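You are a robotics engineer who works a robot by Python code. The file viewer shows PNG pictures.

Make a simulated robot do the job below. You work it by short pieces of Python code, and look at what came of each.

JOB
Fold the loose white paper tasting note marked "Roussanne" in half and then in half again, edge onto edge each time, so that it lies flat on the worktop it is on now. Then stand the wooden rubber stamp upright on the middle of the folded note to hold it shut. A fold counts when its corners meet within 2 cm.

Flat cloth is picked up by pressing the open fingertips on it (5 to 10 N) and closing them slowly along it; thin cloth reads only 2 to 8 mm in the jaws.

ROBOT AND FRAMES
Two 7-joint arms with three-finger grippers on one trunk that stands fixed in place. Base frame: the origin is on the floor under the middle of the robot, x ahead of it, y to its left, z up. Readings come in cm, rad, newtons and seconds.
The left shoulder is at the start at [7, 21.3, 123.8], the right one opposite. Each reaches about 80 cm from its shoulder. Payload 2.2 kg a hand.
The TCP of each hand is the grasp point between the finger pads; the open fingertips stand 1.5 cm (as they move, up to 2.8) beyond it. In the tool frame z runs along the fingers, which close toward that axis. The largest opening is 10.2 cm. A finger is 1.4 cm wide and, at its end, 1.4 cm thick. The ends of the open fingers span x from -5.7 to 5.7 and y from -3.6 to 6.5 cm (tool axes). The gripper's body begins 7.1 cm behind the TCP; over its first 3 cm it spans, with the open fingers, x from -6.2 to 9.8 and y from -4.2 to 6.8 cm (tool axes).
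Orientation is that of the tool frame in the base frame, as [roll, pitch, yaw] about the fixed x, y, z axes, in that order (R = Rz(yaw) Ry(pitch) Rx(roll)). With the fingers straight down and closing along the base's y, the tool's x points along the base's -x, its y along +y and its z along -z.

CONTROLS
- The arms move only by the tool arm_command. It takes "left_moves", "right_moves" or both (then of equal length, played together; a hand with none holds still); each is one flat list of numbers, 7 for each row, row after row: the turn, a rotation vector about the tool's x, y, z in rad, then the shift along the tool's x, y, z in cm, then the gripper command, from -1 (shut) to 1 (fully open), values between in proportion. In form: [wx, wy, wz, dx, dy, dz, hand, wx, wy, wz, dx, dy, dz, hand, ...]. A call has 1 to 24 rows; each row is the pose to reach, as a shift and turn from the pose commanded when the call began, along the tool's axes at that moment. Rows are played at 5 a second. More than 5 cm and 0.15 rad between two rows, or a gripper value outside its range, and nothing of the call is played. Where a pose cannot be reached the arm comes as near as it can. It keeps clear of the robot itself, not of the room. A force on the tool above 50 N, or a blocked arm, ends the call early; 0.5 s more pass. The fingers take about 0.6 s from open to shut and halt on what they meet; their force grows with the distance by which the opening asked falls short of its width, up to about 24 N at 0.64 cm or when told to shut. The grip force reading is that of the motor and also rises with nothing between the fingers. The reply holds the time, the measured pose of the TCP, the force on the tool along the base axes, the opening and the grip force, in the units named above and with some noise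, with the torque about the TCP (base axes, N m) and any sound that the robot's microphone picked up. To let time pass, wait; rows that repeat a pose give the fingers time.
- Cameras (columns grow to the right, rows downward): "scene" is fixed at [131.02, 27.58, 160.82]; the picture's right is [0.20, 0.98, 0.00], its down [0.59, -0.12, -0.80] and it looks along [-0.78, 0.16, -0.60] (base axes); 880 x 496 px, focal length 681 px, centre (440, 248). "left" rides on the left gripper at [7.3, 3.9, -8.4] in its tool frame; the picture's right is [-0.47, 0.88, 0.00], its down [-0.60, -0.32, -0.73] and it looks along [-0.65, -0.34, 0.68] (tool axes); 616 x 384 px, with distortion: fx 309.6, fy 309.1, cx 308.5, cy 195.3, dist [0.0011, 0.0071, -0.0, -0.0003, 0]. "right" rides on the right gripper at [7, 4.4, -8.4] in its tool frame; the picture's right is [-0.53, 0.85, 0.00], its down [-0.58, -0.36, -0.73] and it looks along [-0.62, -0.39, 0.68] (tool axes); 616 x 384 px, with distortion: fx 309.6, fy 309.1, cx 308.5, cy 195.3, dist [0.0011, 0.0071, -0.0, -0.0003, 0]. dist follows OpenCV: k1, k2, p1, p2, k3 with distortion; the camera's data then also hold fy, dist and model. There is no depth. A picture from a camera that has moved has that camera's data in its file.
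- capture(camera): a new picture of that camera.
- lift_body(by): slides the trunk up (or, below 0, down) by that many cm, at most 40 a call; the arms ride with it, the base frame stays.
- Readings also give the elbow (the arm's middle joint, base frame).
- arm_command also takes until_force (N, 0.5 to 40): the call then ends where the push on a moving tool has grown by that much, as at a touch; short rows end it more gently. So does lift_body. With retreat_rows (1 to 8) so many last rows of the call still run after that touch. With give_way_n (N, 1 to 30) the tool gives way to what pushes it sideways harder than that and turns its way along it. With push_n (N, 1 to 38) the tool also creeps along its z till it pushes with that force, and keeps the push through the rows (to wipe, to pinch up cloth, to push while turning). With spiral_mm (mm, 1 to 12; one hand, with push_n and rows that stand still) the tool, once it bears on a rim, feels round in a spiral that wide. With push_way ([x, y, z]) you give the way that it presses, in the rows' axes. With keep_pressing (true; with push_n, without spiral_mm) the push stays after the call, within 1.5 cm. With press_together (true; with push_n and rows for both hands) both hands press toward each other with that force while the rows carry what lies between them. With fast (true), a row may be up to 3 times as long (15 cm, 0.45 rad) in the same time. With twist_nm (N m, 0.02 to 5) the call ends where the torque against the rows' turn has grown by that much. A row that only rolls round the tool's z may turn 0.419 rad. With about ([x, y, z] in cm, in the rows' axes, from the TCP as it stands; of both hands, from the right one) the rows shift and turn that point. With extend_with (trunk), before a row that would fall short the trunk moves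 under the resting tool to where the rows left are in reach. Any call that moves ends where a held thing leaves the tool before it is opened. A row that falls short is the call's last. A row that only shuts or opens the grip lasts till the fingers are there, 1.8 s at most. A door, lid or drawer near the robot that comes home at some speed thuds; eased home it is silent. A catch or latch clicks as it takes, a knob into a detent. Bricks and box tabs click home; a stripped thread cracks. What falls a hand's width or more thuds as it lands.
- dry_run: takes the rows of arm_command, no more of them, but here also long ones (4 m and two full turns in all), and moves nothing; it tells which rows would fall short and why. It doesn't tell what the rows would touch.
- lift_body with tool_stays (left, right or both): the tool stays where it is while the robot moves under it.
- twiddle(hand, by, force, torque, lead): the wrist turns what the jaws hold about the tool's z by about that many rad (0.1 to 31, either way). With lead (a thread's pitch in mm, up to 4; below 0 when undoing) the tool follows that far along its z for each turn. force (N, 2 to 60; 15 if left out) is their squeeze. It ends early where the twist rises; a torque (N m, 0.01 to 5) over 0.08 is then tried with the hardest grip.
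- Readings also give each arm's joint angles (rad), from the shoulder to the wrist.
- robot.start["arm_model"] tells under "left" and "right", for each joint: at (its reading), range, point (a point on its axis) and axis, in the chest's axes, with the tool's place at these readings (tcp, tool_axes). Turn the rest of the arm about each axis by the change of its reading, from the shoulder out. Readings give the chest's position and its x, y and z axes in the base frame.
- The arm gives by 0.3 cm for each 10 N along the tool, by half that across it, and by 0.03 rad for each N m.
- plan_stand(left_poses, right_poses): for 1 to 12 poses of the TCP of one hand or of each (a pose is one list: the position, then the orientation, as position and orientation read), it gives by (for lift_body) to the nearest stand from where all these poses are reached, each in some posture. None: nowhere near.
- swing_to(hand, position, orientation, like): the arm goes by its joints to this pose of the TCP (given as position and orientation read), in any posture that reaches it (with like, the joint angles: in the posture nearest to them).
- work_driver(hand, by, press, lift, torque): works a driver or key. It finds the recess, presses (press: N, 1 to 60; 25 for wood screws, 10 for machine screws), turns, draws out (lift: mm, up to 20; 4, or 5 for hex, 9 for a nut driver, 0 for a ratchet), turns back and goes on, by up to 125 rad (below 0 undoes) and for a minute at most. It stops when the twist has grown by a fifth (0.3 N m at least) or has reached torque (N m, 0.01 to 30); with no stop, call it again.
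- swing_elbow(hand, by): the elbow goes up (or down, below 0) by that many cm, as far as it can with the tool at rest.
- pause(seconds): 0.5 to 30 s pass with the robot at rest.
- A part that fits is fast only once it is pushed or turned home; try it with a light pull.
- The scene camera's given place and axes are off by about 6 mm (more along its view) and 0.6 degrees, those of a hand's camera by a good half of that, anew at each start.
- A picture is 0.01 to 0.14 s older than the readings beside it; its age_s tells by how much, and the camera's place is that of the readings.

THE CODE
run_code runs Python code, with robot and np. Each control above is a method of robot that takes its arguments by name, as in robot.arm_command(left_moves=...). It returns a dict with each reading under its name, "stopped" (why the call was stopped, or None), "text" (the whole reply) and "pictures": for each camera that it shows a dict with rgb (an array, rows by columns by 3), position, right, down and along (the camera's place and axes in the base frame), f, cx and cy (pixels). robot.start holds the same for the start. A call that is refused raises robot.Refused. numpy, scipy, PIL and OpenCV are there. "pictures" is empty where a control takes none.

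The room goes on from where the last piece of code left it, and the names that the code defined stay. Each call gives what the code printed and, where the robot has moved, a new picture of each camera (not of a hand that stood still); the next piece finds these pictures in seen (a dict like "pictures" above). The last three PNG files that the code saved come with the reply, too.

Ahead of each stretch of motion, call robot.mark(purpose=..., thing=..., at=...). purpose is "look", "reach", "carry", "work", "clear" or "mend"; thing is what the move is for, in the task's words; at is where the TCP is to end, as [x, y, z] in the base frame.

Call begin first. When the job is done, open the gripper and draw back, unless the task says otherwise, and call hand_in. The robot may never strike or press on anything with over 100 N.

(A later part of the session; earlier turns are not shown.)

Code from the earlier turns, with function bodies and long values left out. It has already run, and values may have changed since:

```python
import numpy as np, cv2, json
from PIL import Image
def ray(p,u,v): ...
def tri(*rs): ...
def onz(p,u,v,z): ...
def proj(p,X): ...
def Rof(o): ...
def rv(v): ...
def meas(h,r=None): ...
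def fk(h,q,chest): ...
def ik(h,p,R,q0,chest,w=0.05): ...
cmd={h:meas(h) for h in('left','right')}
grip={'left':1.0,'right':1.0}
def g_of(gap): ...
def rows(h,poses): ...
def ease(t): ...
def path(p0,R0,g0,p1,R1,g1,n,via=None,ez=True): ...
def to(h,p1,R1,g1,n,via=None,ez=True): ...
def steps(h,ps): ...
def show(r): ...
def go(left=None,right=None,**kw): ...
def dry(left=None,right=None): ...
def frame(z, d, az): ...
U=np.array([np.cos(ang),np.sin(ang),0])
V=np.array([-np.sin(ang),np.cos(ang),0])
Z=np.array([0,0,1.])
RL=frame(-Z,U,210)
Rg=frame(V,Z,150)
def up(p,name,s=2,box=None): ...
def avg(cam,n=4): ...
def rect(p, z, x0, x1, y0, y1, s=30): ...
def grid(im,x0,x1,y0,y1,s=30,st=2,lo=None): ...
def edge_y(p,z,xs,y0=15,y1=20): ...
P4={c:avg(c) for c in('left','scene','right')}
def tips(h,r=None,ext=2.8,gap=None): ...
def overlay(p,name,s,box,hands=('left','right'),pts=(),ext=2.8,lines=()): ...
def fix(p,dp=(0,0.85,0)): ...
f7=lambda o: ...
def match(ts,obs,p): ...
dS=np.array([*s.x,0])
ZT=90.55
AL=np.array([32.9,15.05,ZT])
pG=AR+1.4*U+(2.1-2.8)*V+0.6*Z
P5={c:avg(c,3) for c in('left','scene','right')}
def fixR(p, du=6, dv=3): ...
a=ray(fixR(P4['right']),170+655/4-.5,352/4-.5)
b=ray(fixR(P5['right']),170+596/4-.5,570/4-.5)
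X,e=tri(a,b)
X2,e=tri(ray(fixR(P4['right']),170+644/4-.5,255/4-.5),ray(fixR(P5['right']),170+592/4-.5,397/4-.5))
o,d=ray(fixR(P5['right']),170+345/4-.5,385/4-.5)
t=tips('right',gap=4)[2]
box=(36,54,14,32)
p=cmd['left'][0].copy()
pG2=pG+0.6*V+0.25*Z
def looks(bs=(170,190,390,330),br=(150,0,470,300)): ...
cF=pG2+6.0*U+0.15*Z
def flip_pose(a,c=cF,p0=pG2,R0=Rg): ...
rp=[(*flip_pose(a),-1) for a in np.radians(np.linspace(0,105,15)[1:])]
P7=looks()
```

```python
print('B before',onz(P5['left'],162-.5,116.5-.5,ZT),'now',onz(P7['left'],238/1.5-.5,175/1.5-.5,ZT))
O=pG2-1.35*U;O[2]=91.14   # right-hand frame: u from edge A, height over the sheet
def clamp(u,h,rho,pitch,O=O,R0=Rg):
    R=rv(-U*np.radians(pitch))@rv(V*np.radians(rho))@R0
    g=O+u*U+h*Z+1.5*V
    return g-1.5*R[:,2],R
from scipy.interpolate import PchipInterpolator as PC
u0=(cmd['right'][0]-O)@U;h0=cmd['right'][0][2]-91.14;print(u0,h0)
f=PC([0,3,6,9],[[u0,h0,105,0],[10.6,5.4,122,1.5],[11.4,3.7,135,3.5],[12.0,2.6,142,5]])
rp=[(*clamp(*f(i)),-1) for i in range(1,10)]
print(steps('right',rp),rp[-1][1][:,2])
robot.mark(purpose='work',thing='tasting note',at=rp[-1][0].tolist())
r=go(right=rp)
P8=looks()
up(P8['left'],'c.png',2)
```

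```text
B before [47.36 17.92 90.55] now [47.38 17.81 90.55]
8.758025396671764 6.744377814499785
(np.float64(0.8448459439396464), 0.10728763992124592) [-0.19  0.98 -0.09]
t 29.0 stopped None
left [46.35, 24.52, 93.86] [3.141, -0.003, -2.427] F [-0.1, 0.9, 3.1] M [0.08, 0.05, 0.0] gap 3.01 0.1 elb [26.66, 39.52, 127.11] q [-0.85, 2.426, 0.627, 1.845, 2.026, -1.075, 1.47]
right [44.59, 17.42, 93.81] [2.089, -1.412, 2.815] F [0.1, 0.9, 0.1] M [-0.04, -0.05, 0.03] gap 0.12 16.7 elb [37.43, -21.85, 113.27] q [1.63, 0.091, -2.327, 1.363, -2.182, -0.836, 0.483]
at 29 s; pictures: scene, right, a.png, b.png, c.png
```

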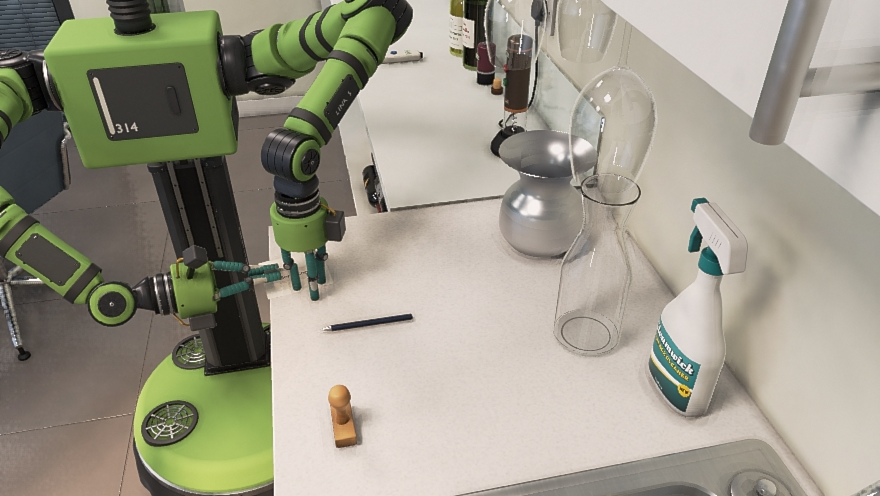

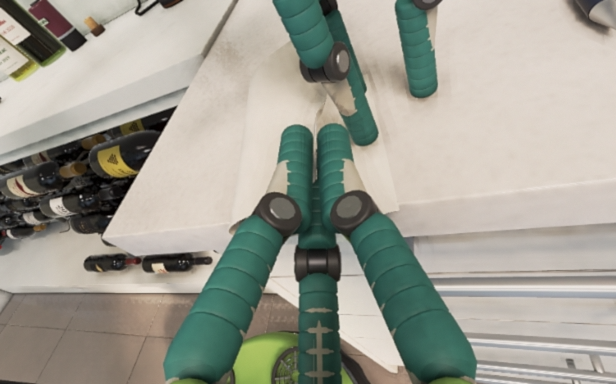

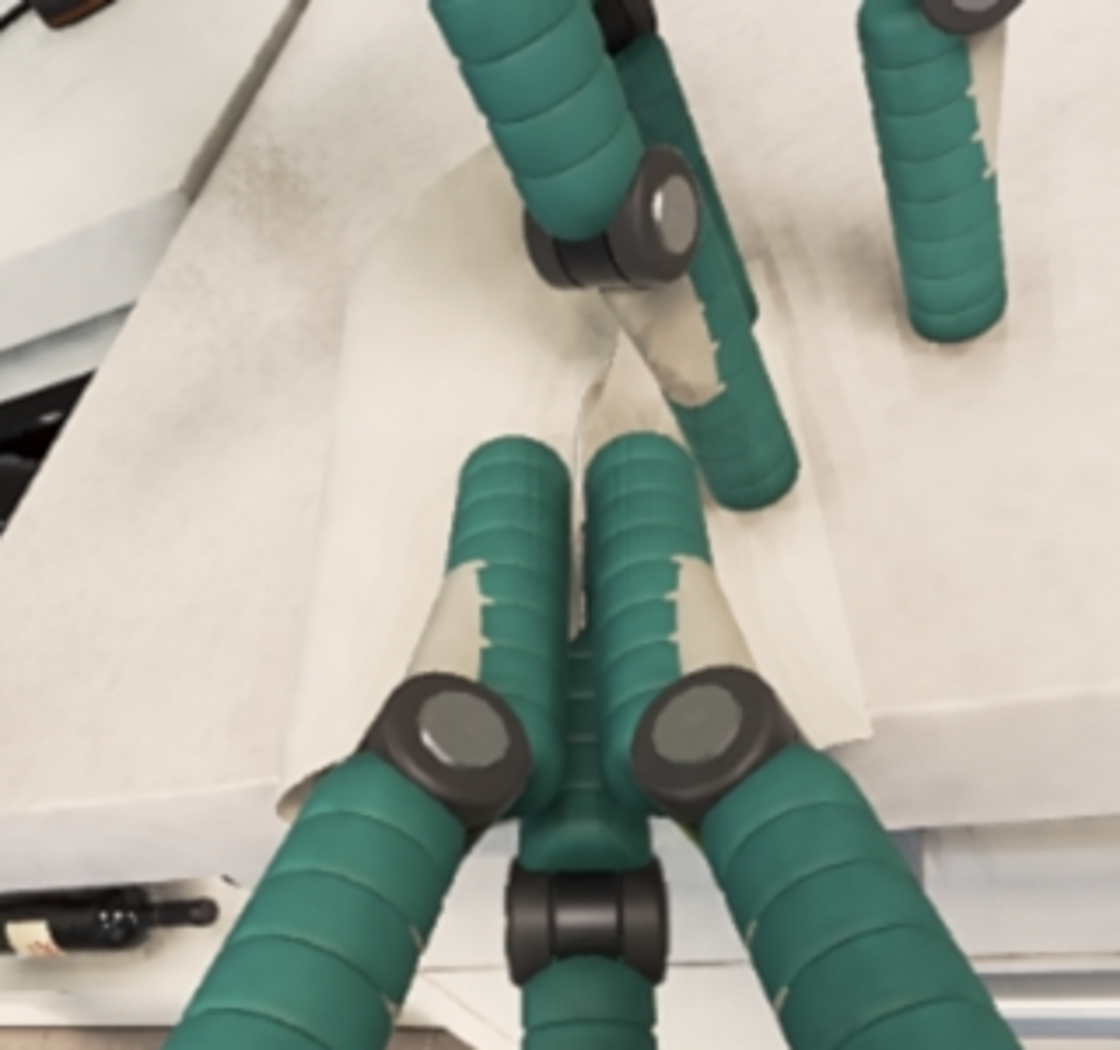

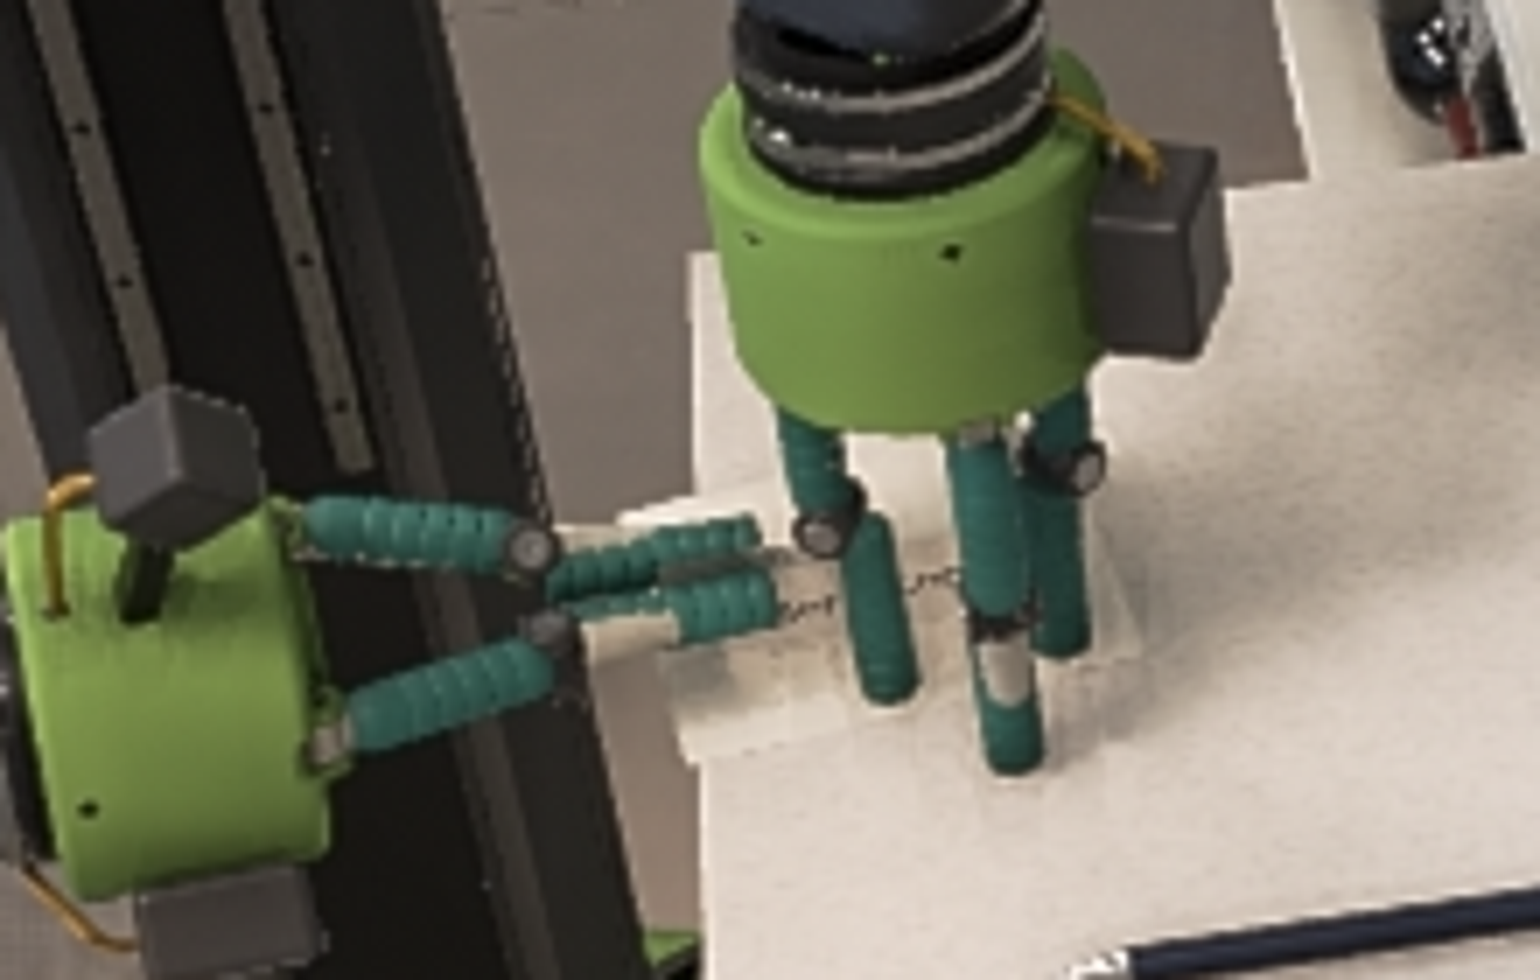

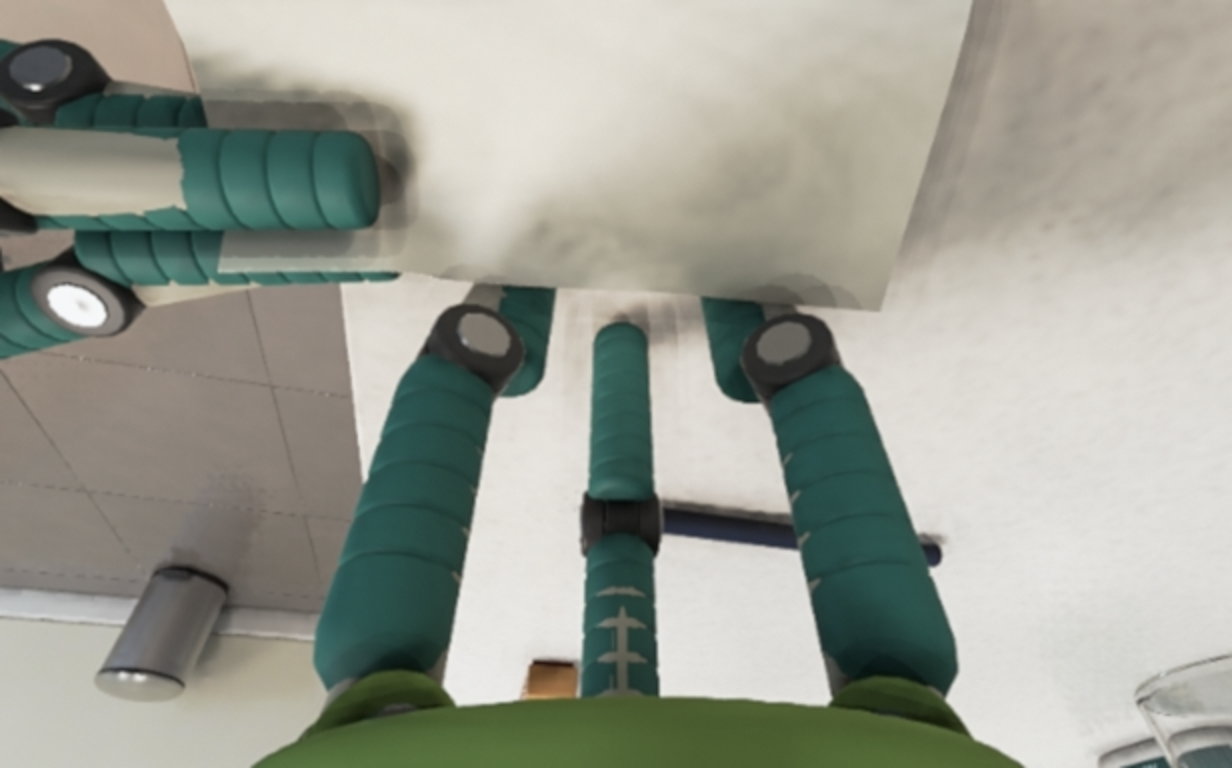

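```python
p,R=clamp(12.05,2.25,142,5)
robot.mark(purpose='work',thing='tasting note',at=(p-0.4*Z).tolist())
rp=[(p,R,-1)]*5
r=go(right=rp,push_n=4,push_way=(cmd['right'][1].T@-Z).tolist(),keep_pressing=True)
print(r['text'][-300:])
P9=looks()
up(P9['left'],'c.png',2)
```

```text
t 30.3 stopped None
left [46.35, 24.52, 93.86] [3.141, -0.003, -2.427] F [-0.2, 1.0, 2.6] M [0.08, 0.07, -0.04] gap 3.01 0.4 elb [26.66, 39.52, 127.11] q [-0.85, 2.426, 0.627, 1.845, 2.026, -1.075, 1.47]
right [44.7, 17.58, 92.76] [2.077, -1.412, 2.83] F [0.3, -0.1, 1.8] M [0.04, 0.01, -0.01] gap 0.12 15.9 elb [37.39, -21.66, 111.78] q [1.6, 0.08, -2.332, 1.333, -2.189, -0.848, 0.476]
, -2.332, 1.333, -2.189, -0.848, 0.476]
right_elbow: [37.39, -21.66, 111.78]
right joints allow a turn about the tool's z of: [2.618, -3.84]
trunk travel left (down, up): [-67.3, 26.7]
chest position: [-0.06, 0.06, 113.38]
chest axes: [[1.0, 0.0, 0.0005], [0.0, 1.0, 0.0002], [-0.0005, -0.0002, 1.0]]
at 30 s; pictures: scene, right, a.png, b.png, c.png
```

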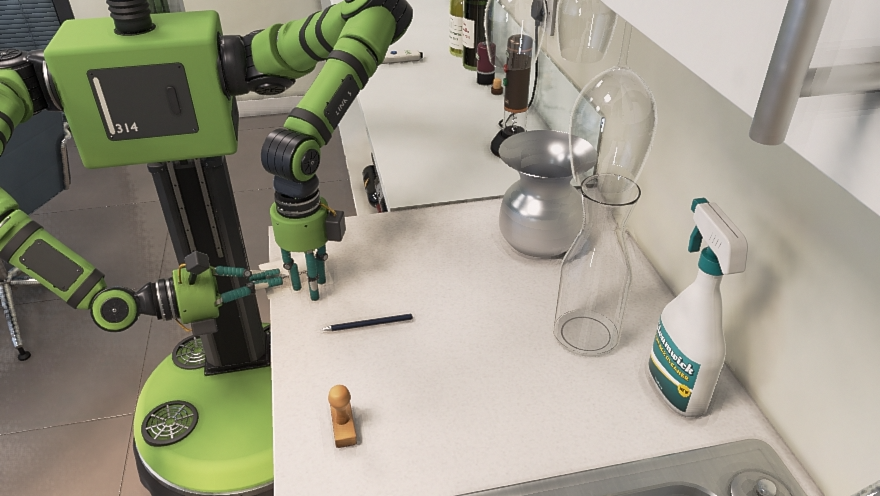

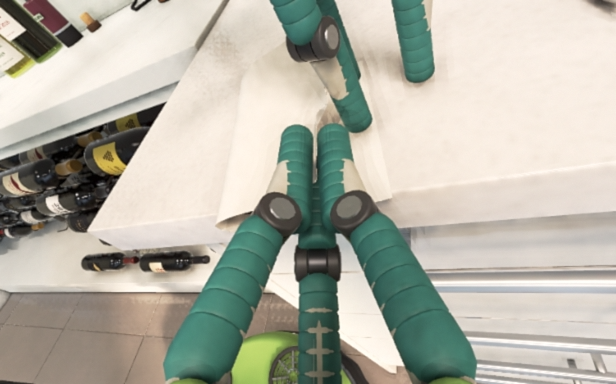

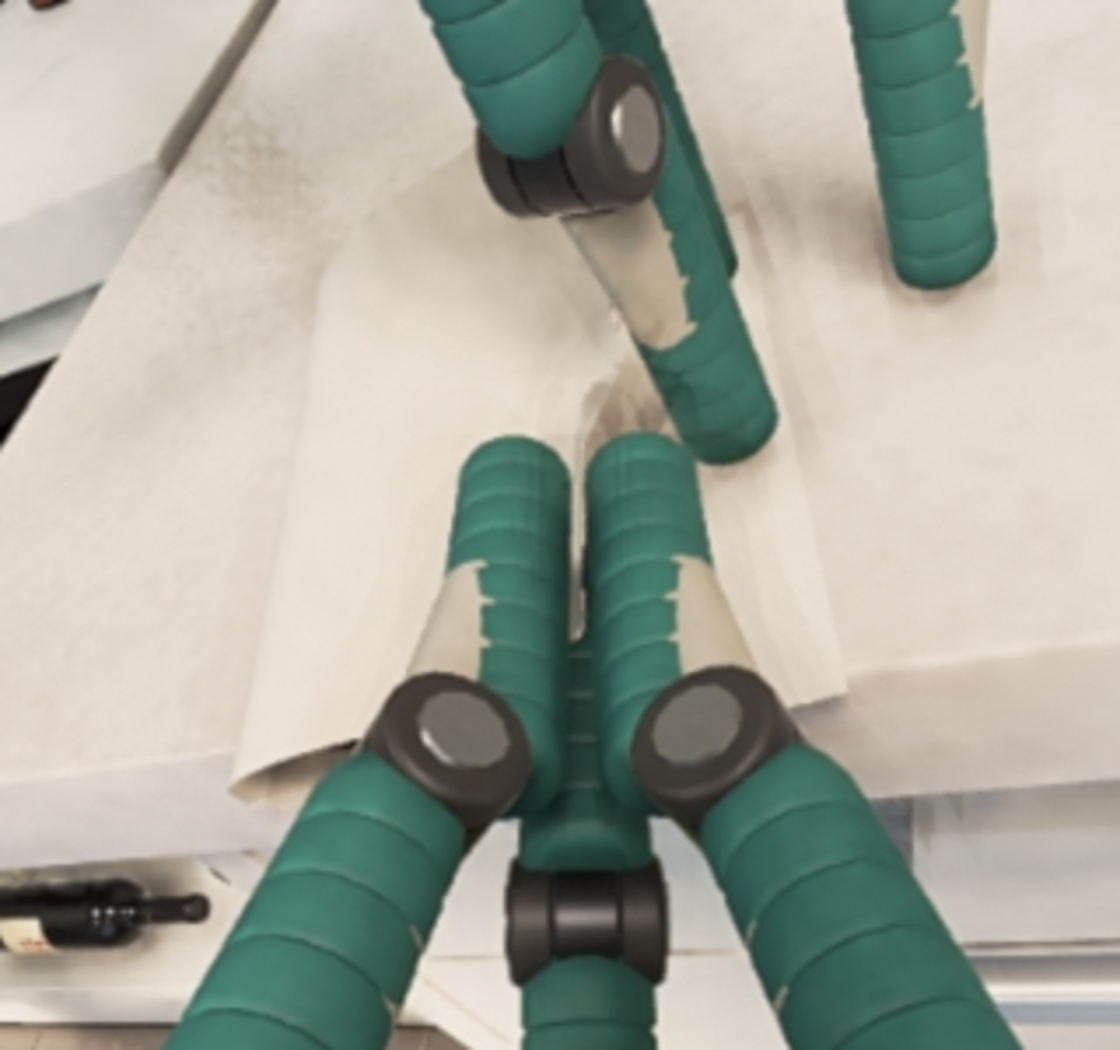

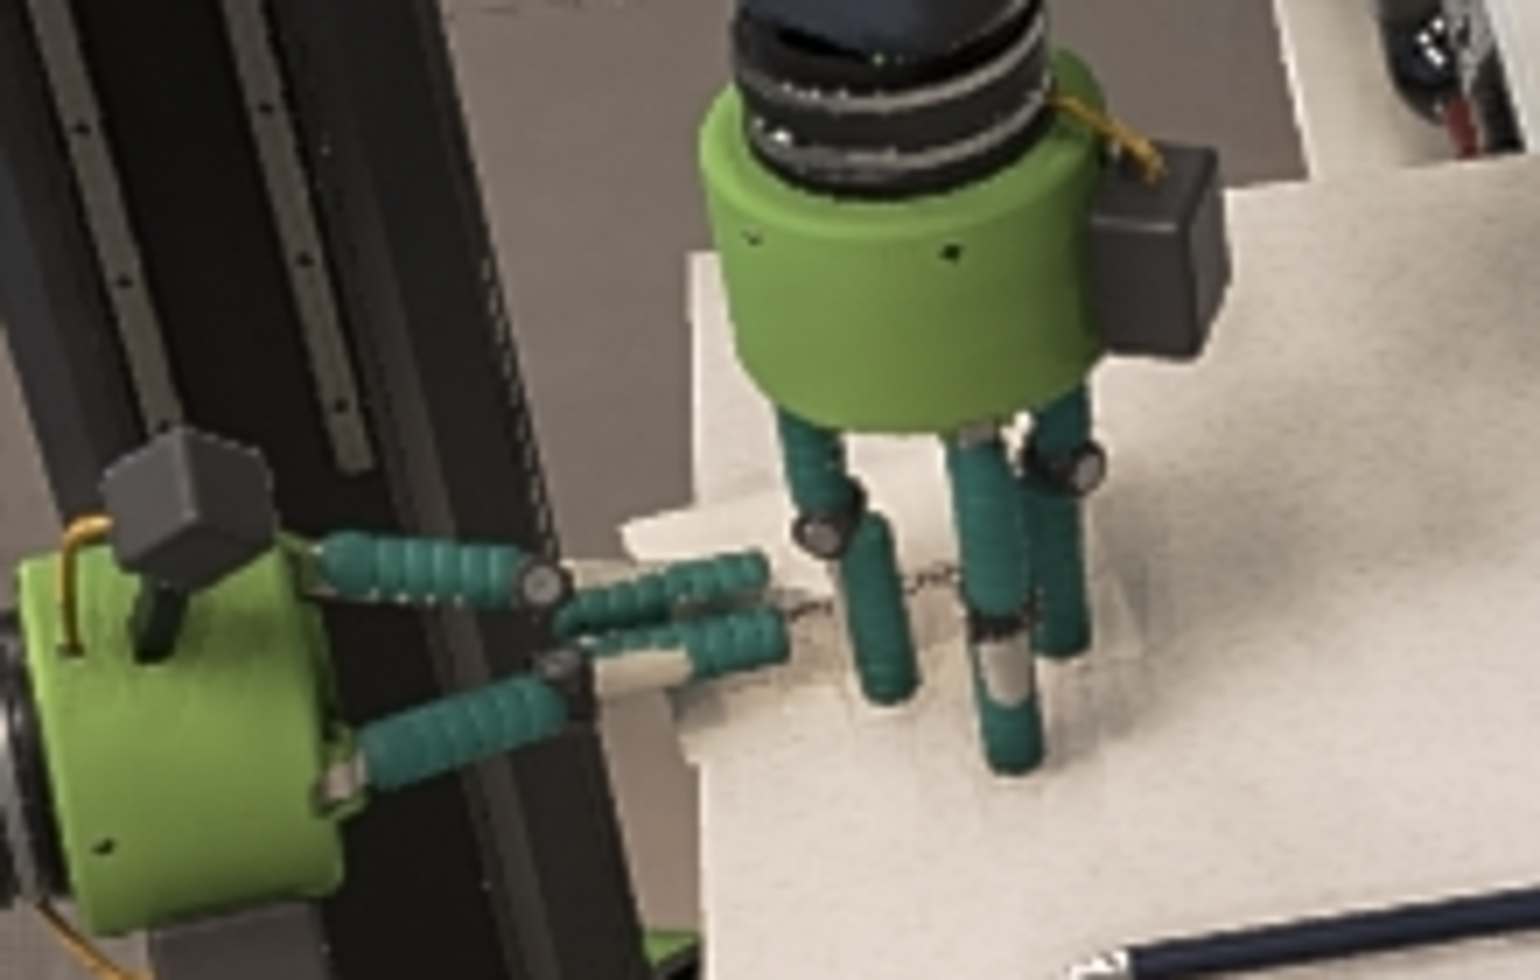

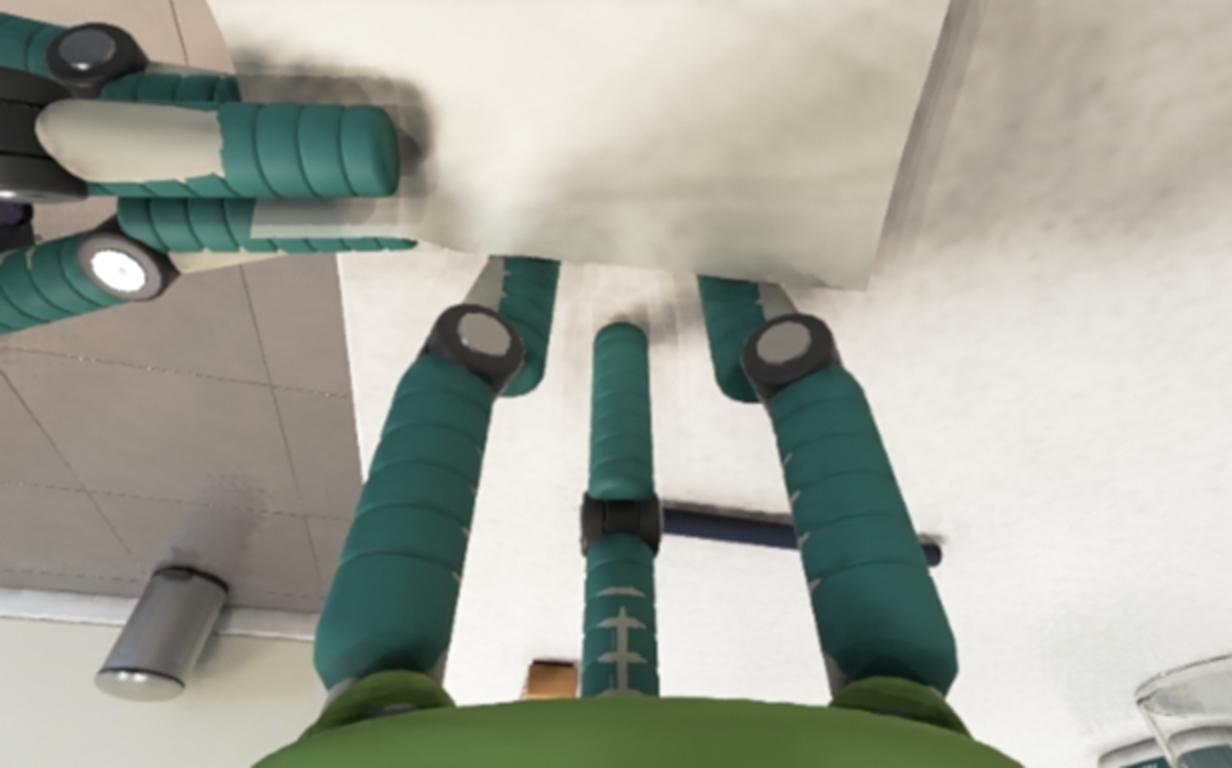

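```python
rB=ray(fixR(P9['right']),150+847/3.5-.5,695/3.5-.5)
print('B right+scene',tri(rB,ray(fix(P9['scene'],dS),170+690/7-.5,190+766/7-.5)))
print('B right+left',tri(rB,ray(P7['left'],238/1.5-.5,175/1.5-.5)))
for z in(90.6,91.1):
    B=onz(fixR(P9['right']),150+847/3.5-.5,695/3.5-.5,z);print(z,B,(B-O)@U,(B-O)@V)
X,e=tri(ray(fixR(P9['right']),150+584/3.5-.5,640/3.5-.5),ray(P9['left'],251/2-.5,238/2-.5));print('A',X,e,(X-O)@U,(X-O)@V)
p,R=meas('right');print('TCP',(p-O)@U,(p-O)@V, R.T@(X-p))
overlay(P9['left'],'a.png',3,(0,0,480,250),ext=2.5)
overlay(fixR(P9['right']),'b.png',3,(150,0,470,300),ext=2.5)
overlay(fix(P9['scene'],dS),'c.png',7,(170,190,390,330),ext=2.5)
```

```text
B right+scene (array([47.12, 17.81, 90.55]), [np.float64(0.07375949809572552), np.float64(0.07375949809572707)])
B right+left (array([47.16, 17.84, 90.73]), [np.float64(0.08737669514932982), np.float64(0.08737669514932878)])
90.6 [47.08 17.85 90.6 ] 14.513879327958081 -0.02872034031065993
91.1 [47.18 17.5  91.1 ] 14.549013761745849 -0.3980845608927461
A [45.27 17.49 93.27] [np.float64(0.501352016713725), np.float64(0.5013520167137285)] 12.668046927451833 -0.046826033517999396
TCP 12.12493110919258 0.14952258489843245 [ 0.41  0.61 -0.24]
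at 30 s; pictures: a.png, b.png, c.png
```

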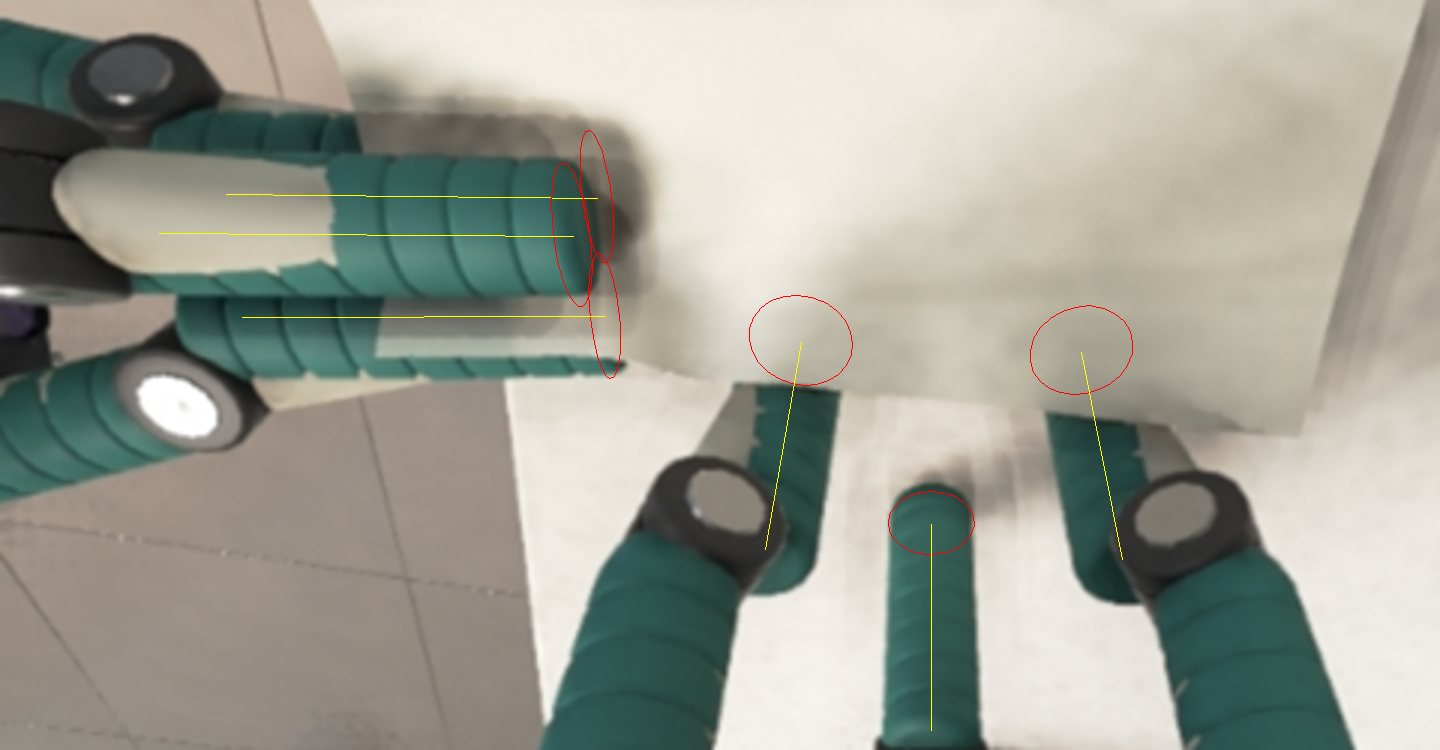

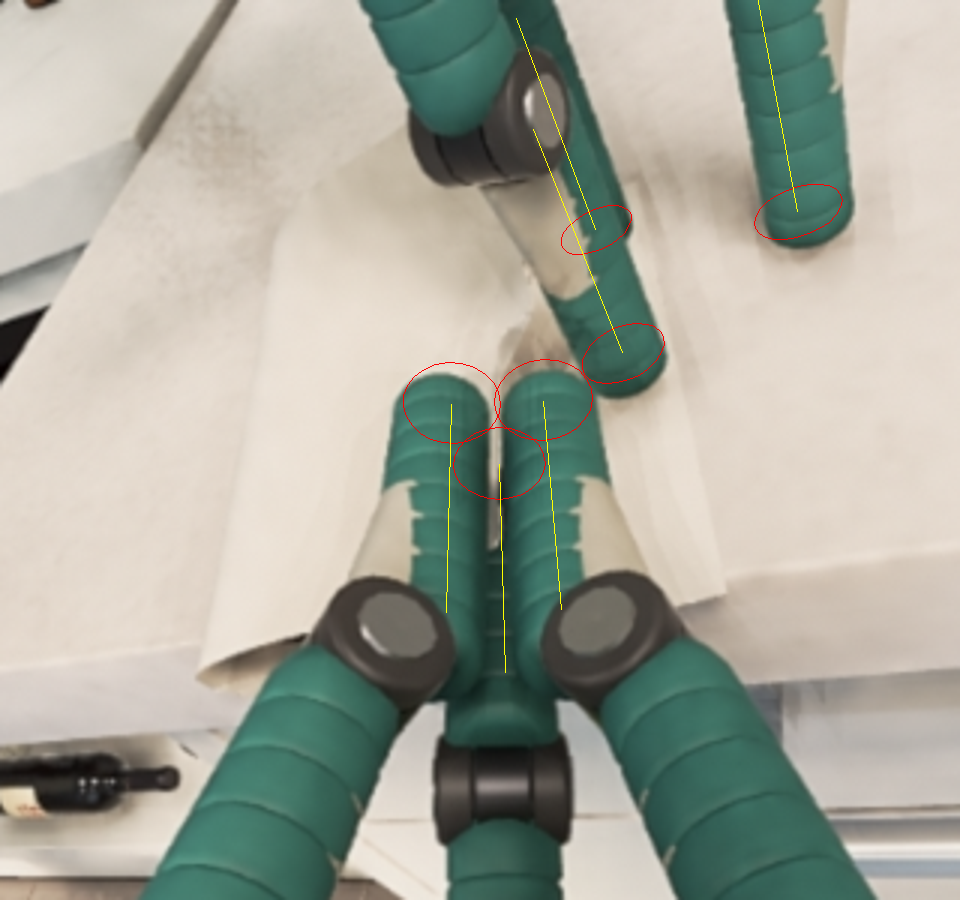

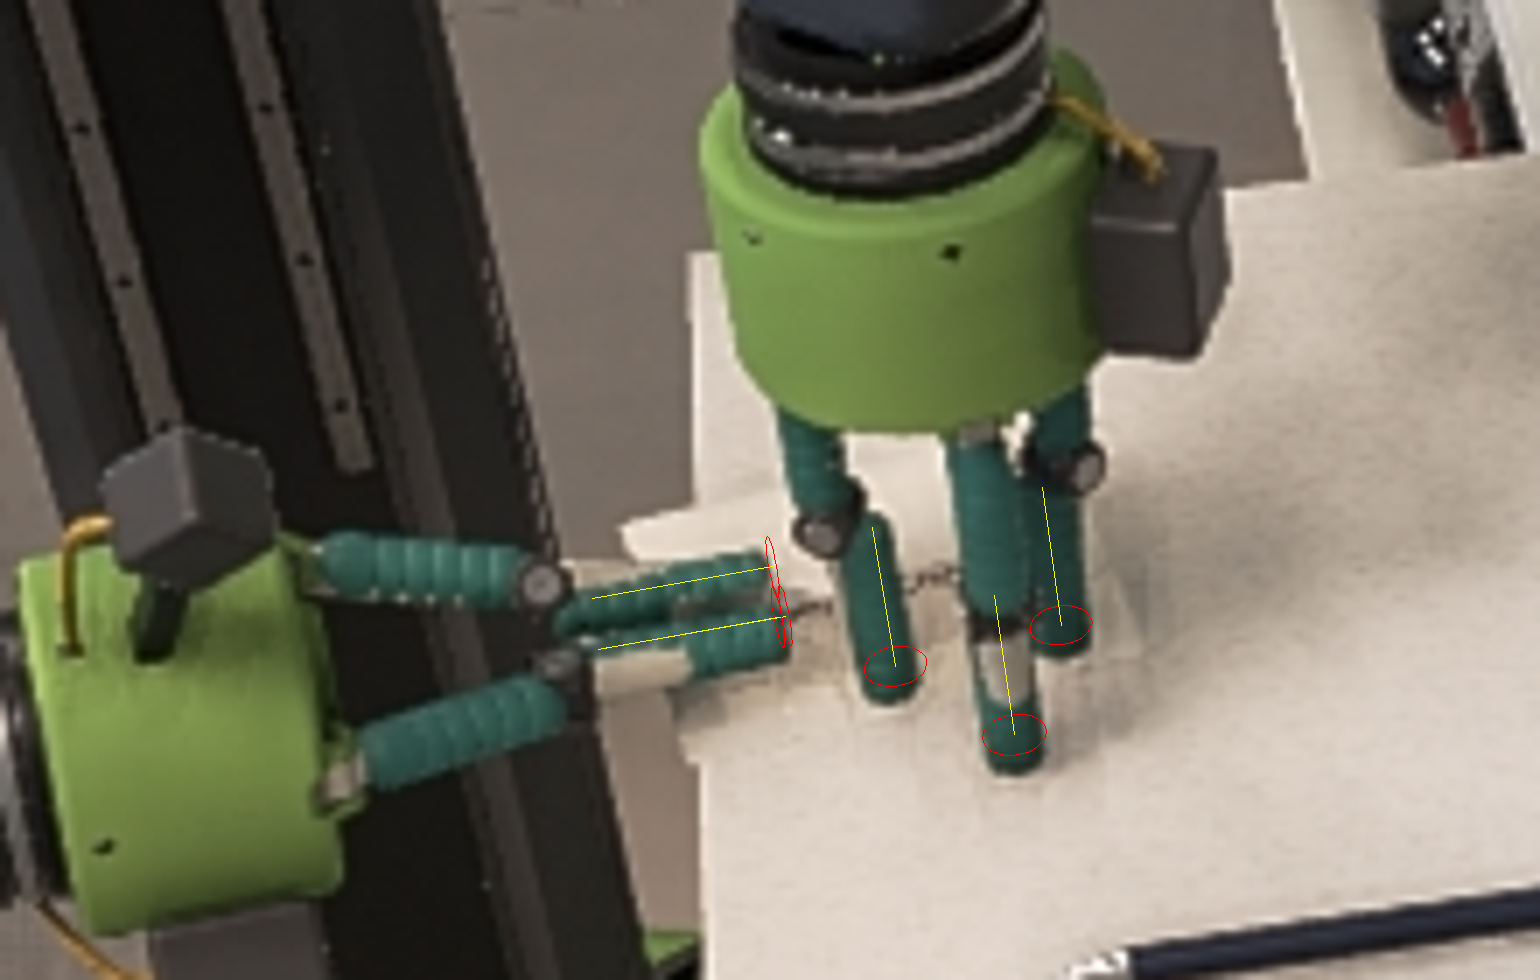

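```python
def Lpose(u,v,h,lean,gap,O=AL,U=U,V=V):
    # the middle of the left pair at (u,v), h over touch height; the hand leans toward -u
    R=rv(-V*np.radians(lean))@frame(-Z,U,210)
    m=O+u*U+v*V;m[2]=91.05+h
    rad=gap/2+0.7
    return m+R@np.array([0.5*rad*np.cos(np.radians(210)),0.5*rad*np.sin(np.radians(210)),-2.8]),R,g_of(gap)
pm=cmd['left'][0]-1.15*U-AL;print(pm@U,pm@V)
f=PC([0,2,4,7,10],[[pm@U,pm@V,0,0,3.2],[pm@U+.7,pm@V,1.2,0,3.2],[pm@U+.8,6.6,3.8,2,3.4],[12.2,6.0,5.4,8,4.5],[10.0,5.7,4.8,12,5.0]])
lp=[Lpose(*f(i)) for i in range(1,11)]
print(steps('left',lp),lp[-1][0],lp[-1][1][:,2])
robot.mark(purpose='reach',thing='tasting note',at=lp[-1][0].tolist())
r=go(lp)
p0,R0=cmd['right']
cI=p0+R0@np.array([.76*np.cos(np.radians(210)),.76*np.sin(np.radians(210)),2.2])
ax=R0[:,2];rp=[]
for a in np.radians(np.linspace(0,38,7)[1:]):
    Ra=rv(ax*a);rp.append((cI+Ra@(p0-cI)+0.75*a*U,Ra@R0,-1))
print(rp[-1][0],steps('right',rp))
P10=looks()
up(P10['left'],'c.png',2)
```

```text
13.826441698920396 6.7838553963685415
(np.float64(1.326793469839126), 0.03915608234909017) [42.62 22.71 98.92] [ 0.2   0.04 -0.98]
t 33.1 stopped None
left [42.6, 22.65, 98.71] [-3.032, 0.175, -2.416] F [-0.2, 1.0, 0.0] M [0.01, -0.01, -0.02] gap 4.79 0.0 elb [21.81, 41.36, 130.71] q [-0.604, 2.358, 0.609, 2.182, 1.815, -1.033, 1.785]
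right [44.7, 17.57, 92.76] [2.082, -1.414, 2.82] F [1.1, -0.9, 3.6] M [0.09, 0.02, -0.03] gap 0.12 16.5 elb [37.34, -21.37, 112.28] q [1.595, 0.079, -2.334, 1.328, -2.189, -0.848, 0.475]
[45.56 17.72 92.44] (np.float64(0.1628608945498971), 0.11053751929297442)
at 33 s; pictures: scene, left, a.png, b.png, c.png
```

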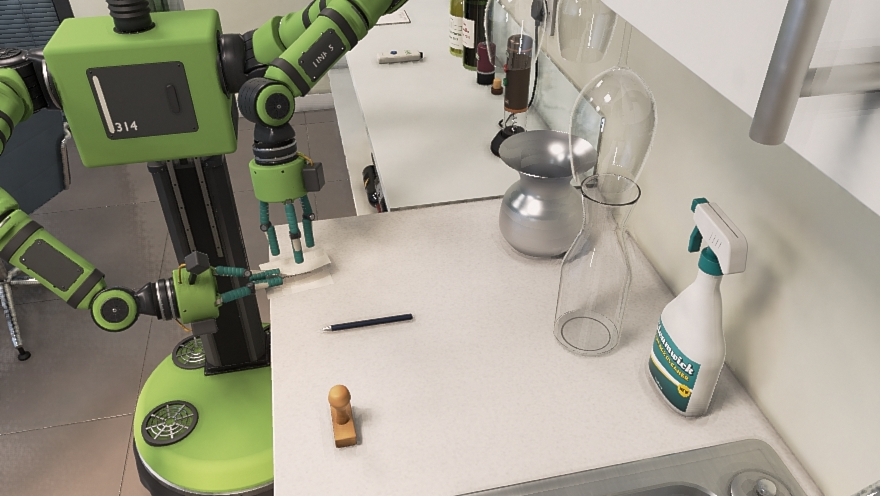

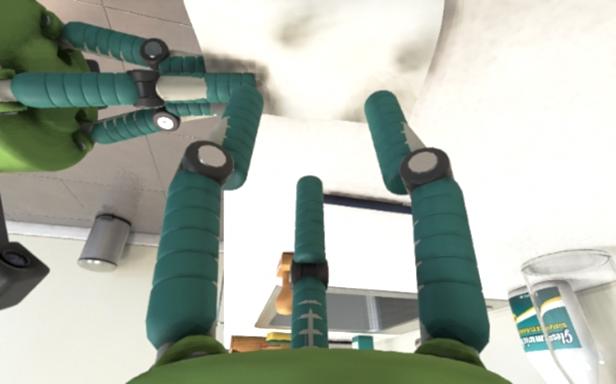

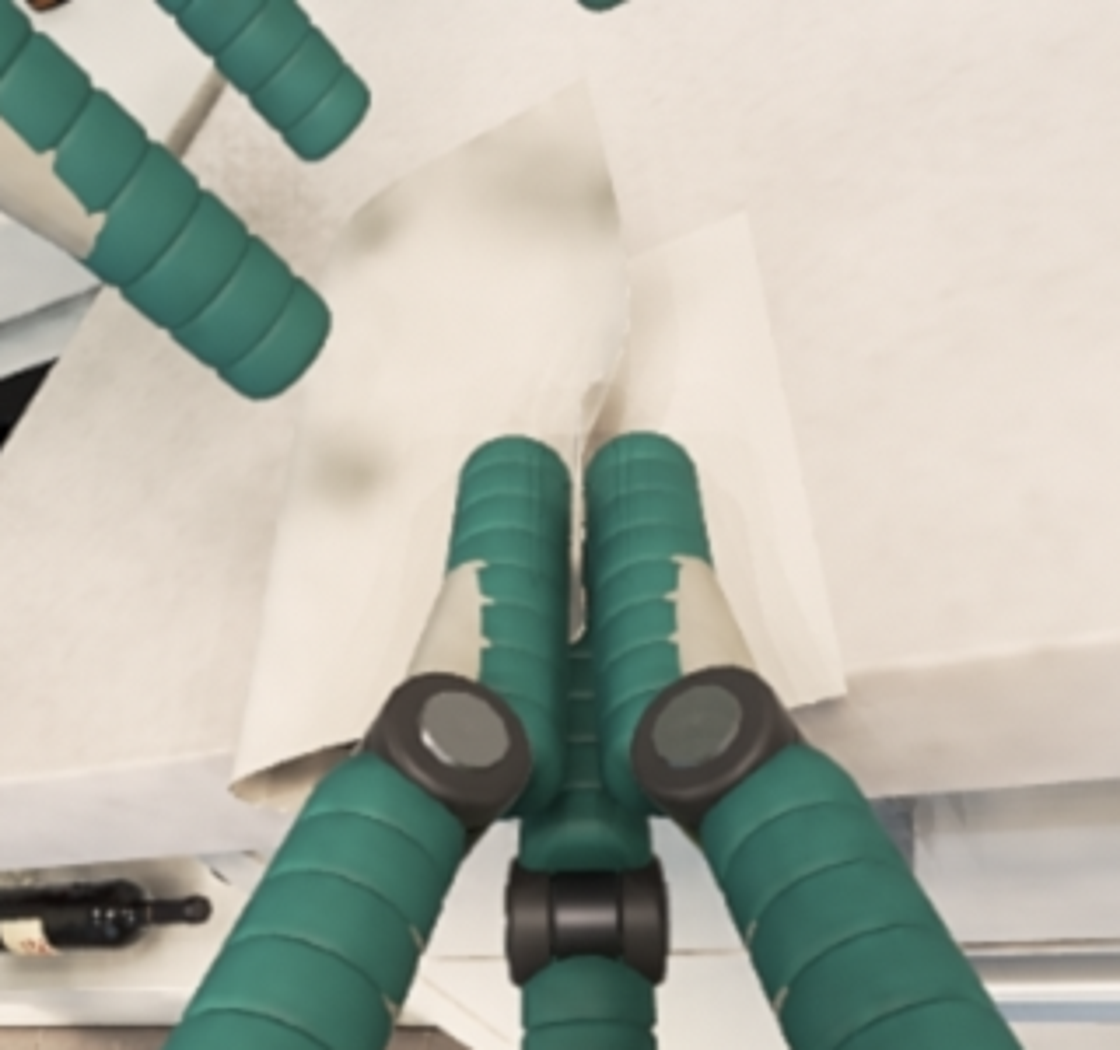

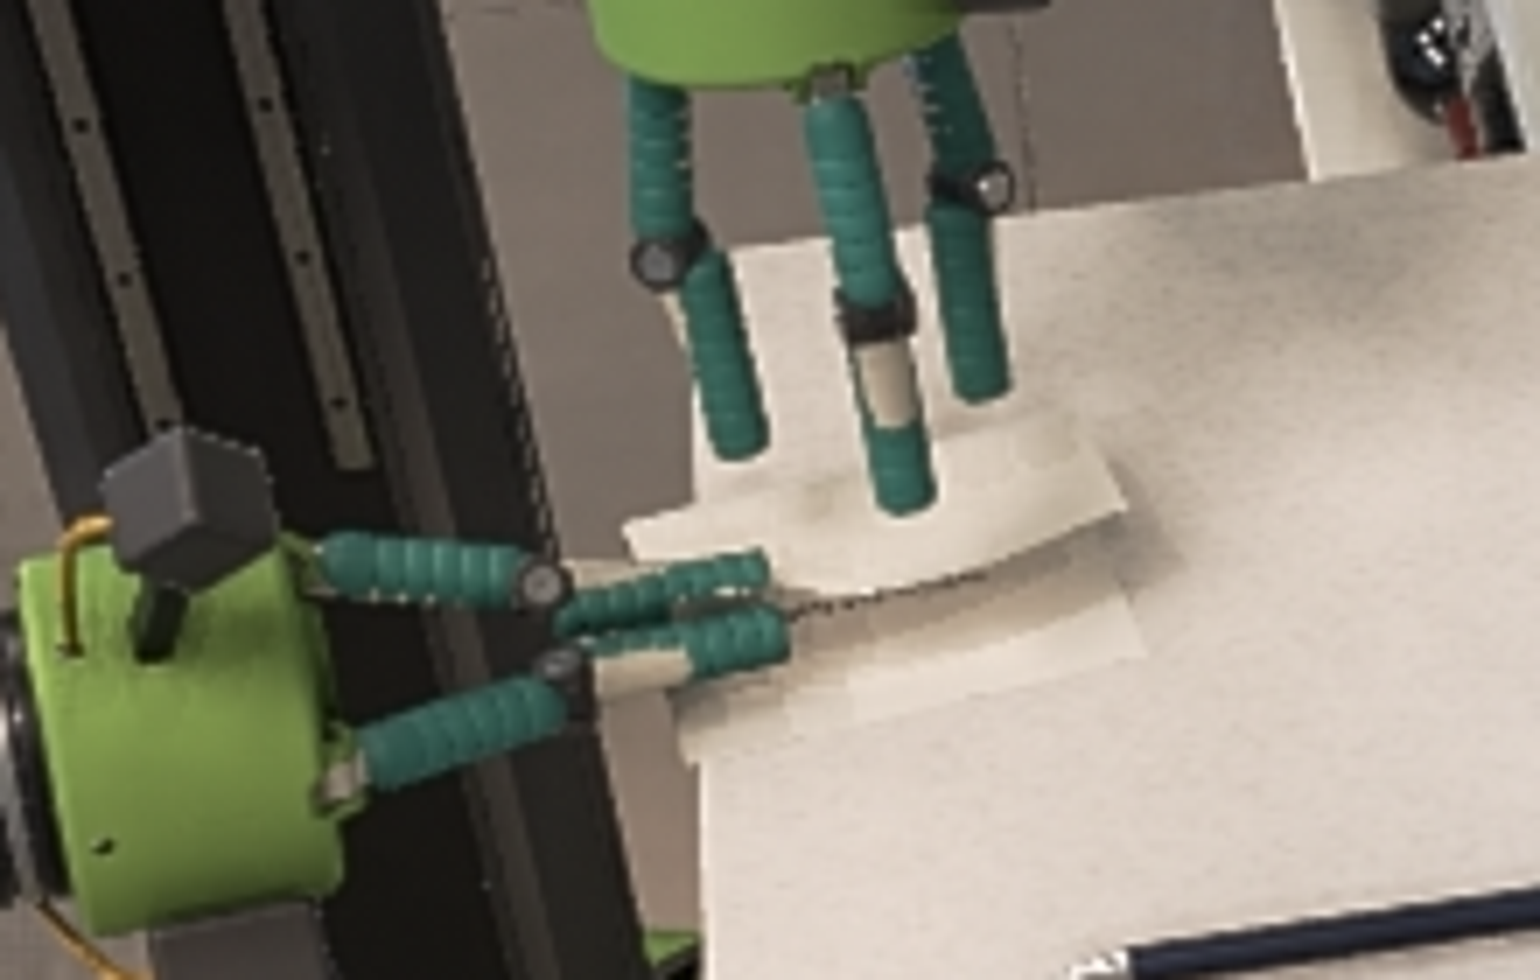

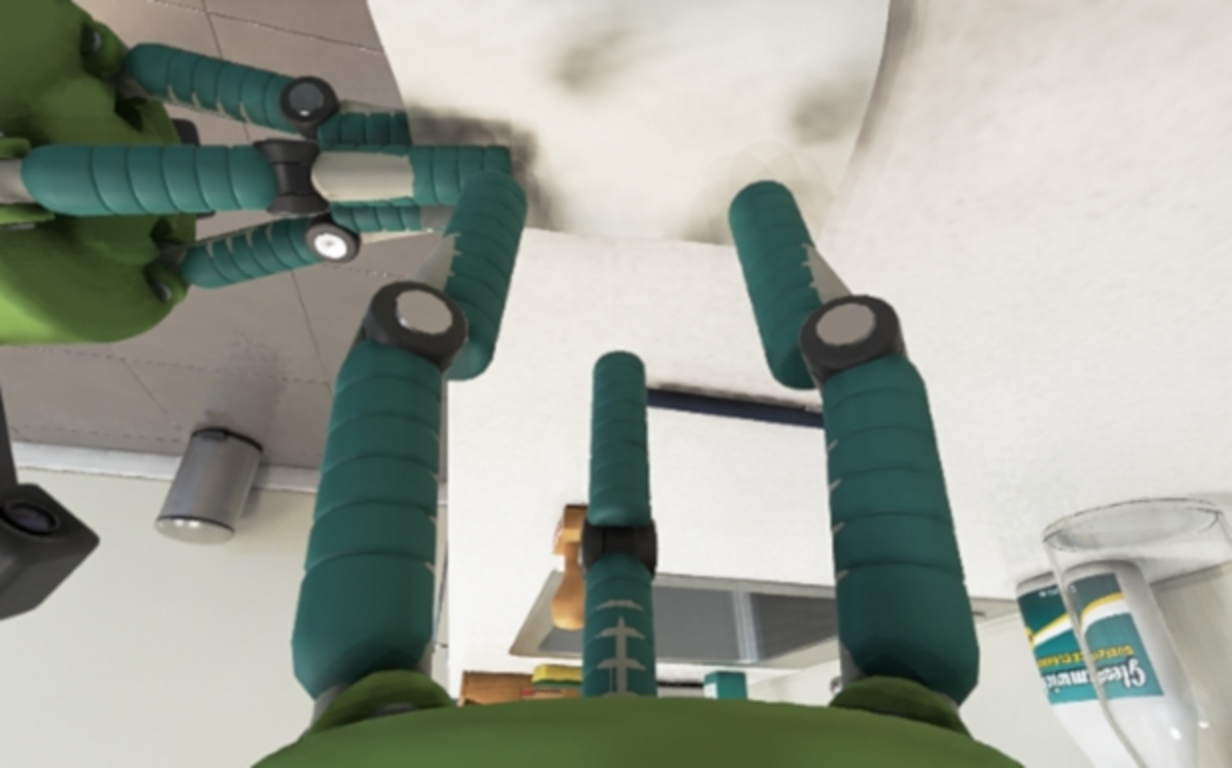

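```python
robot.mark(purpose='work',thing='tasting note',at=rp[-1][0].tolist())
r=go(right=rp+[rp[-1]],push_n=4,push_way=(cmd['right'][1].T@-Z).tolist(),keep_pressing=True)
P11=looks(br=(110,0,430,300))
up(P11['left'],'c.png',2)
```

```text
t 34.8 stopped None
left [42.61, 22.65, 98.71] [-3.034, 0.176, -2.417] F [0.4, 0.3, 0.2] M [-0.01, 0.01, 0.0] gap 4.79 0.0 elb [21.78, 41.28, 130.79] q [-0.606, 2.358, 0.609, 2.182, 1.817, -1.033, 1.785]
right [45.49, 17.58, 92.45] [-1.722, -1.046, 0.318] F [1.8, 0.0, 4.5] M [0.11, 0.03, -0.01] gap 0.12 16.0 elb [37.27, -19.98, 112.68] q [1.621, 0.014, -2.429, 1.267, -2.093, -0.932, 1.121]
at 35 s; pictures: scene, right, a.png, b.png, c.png
```

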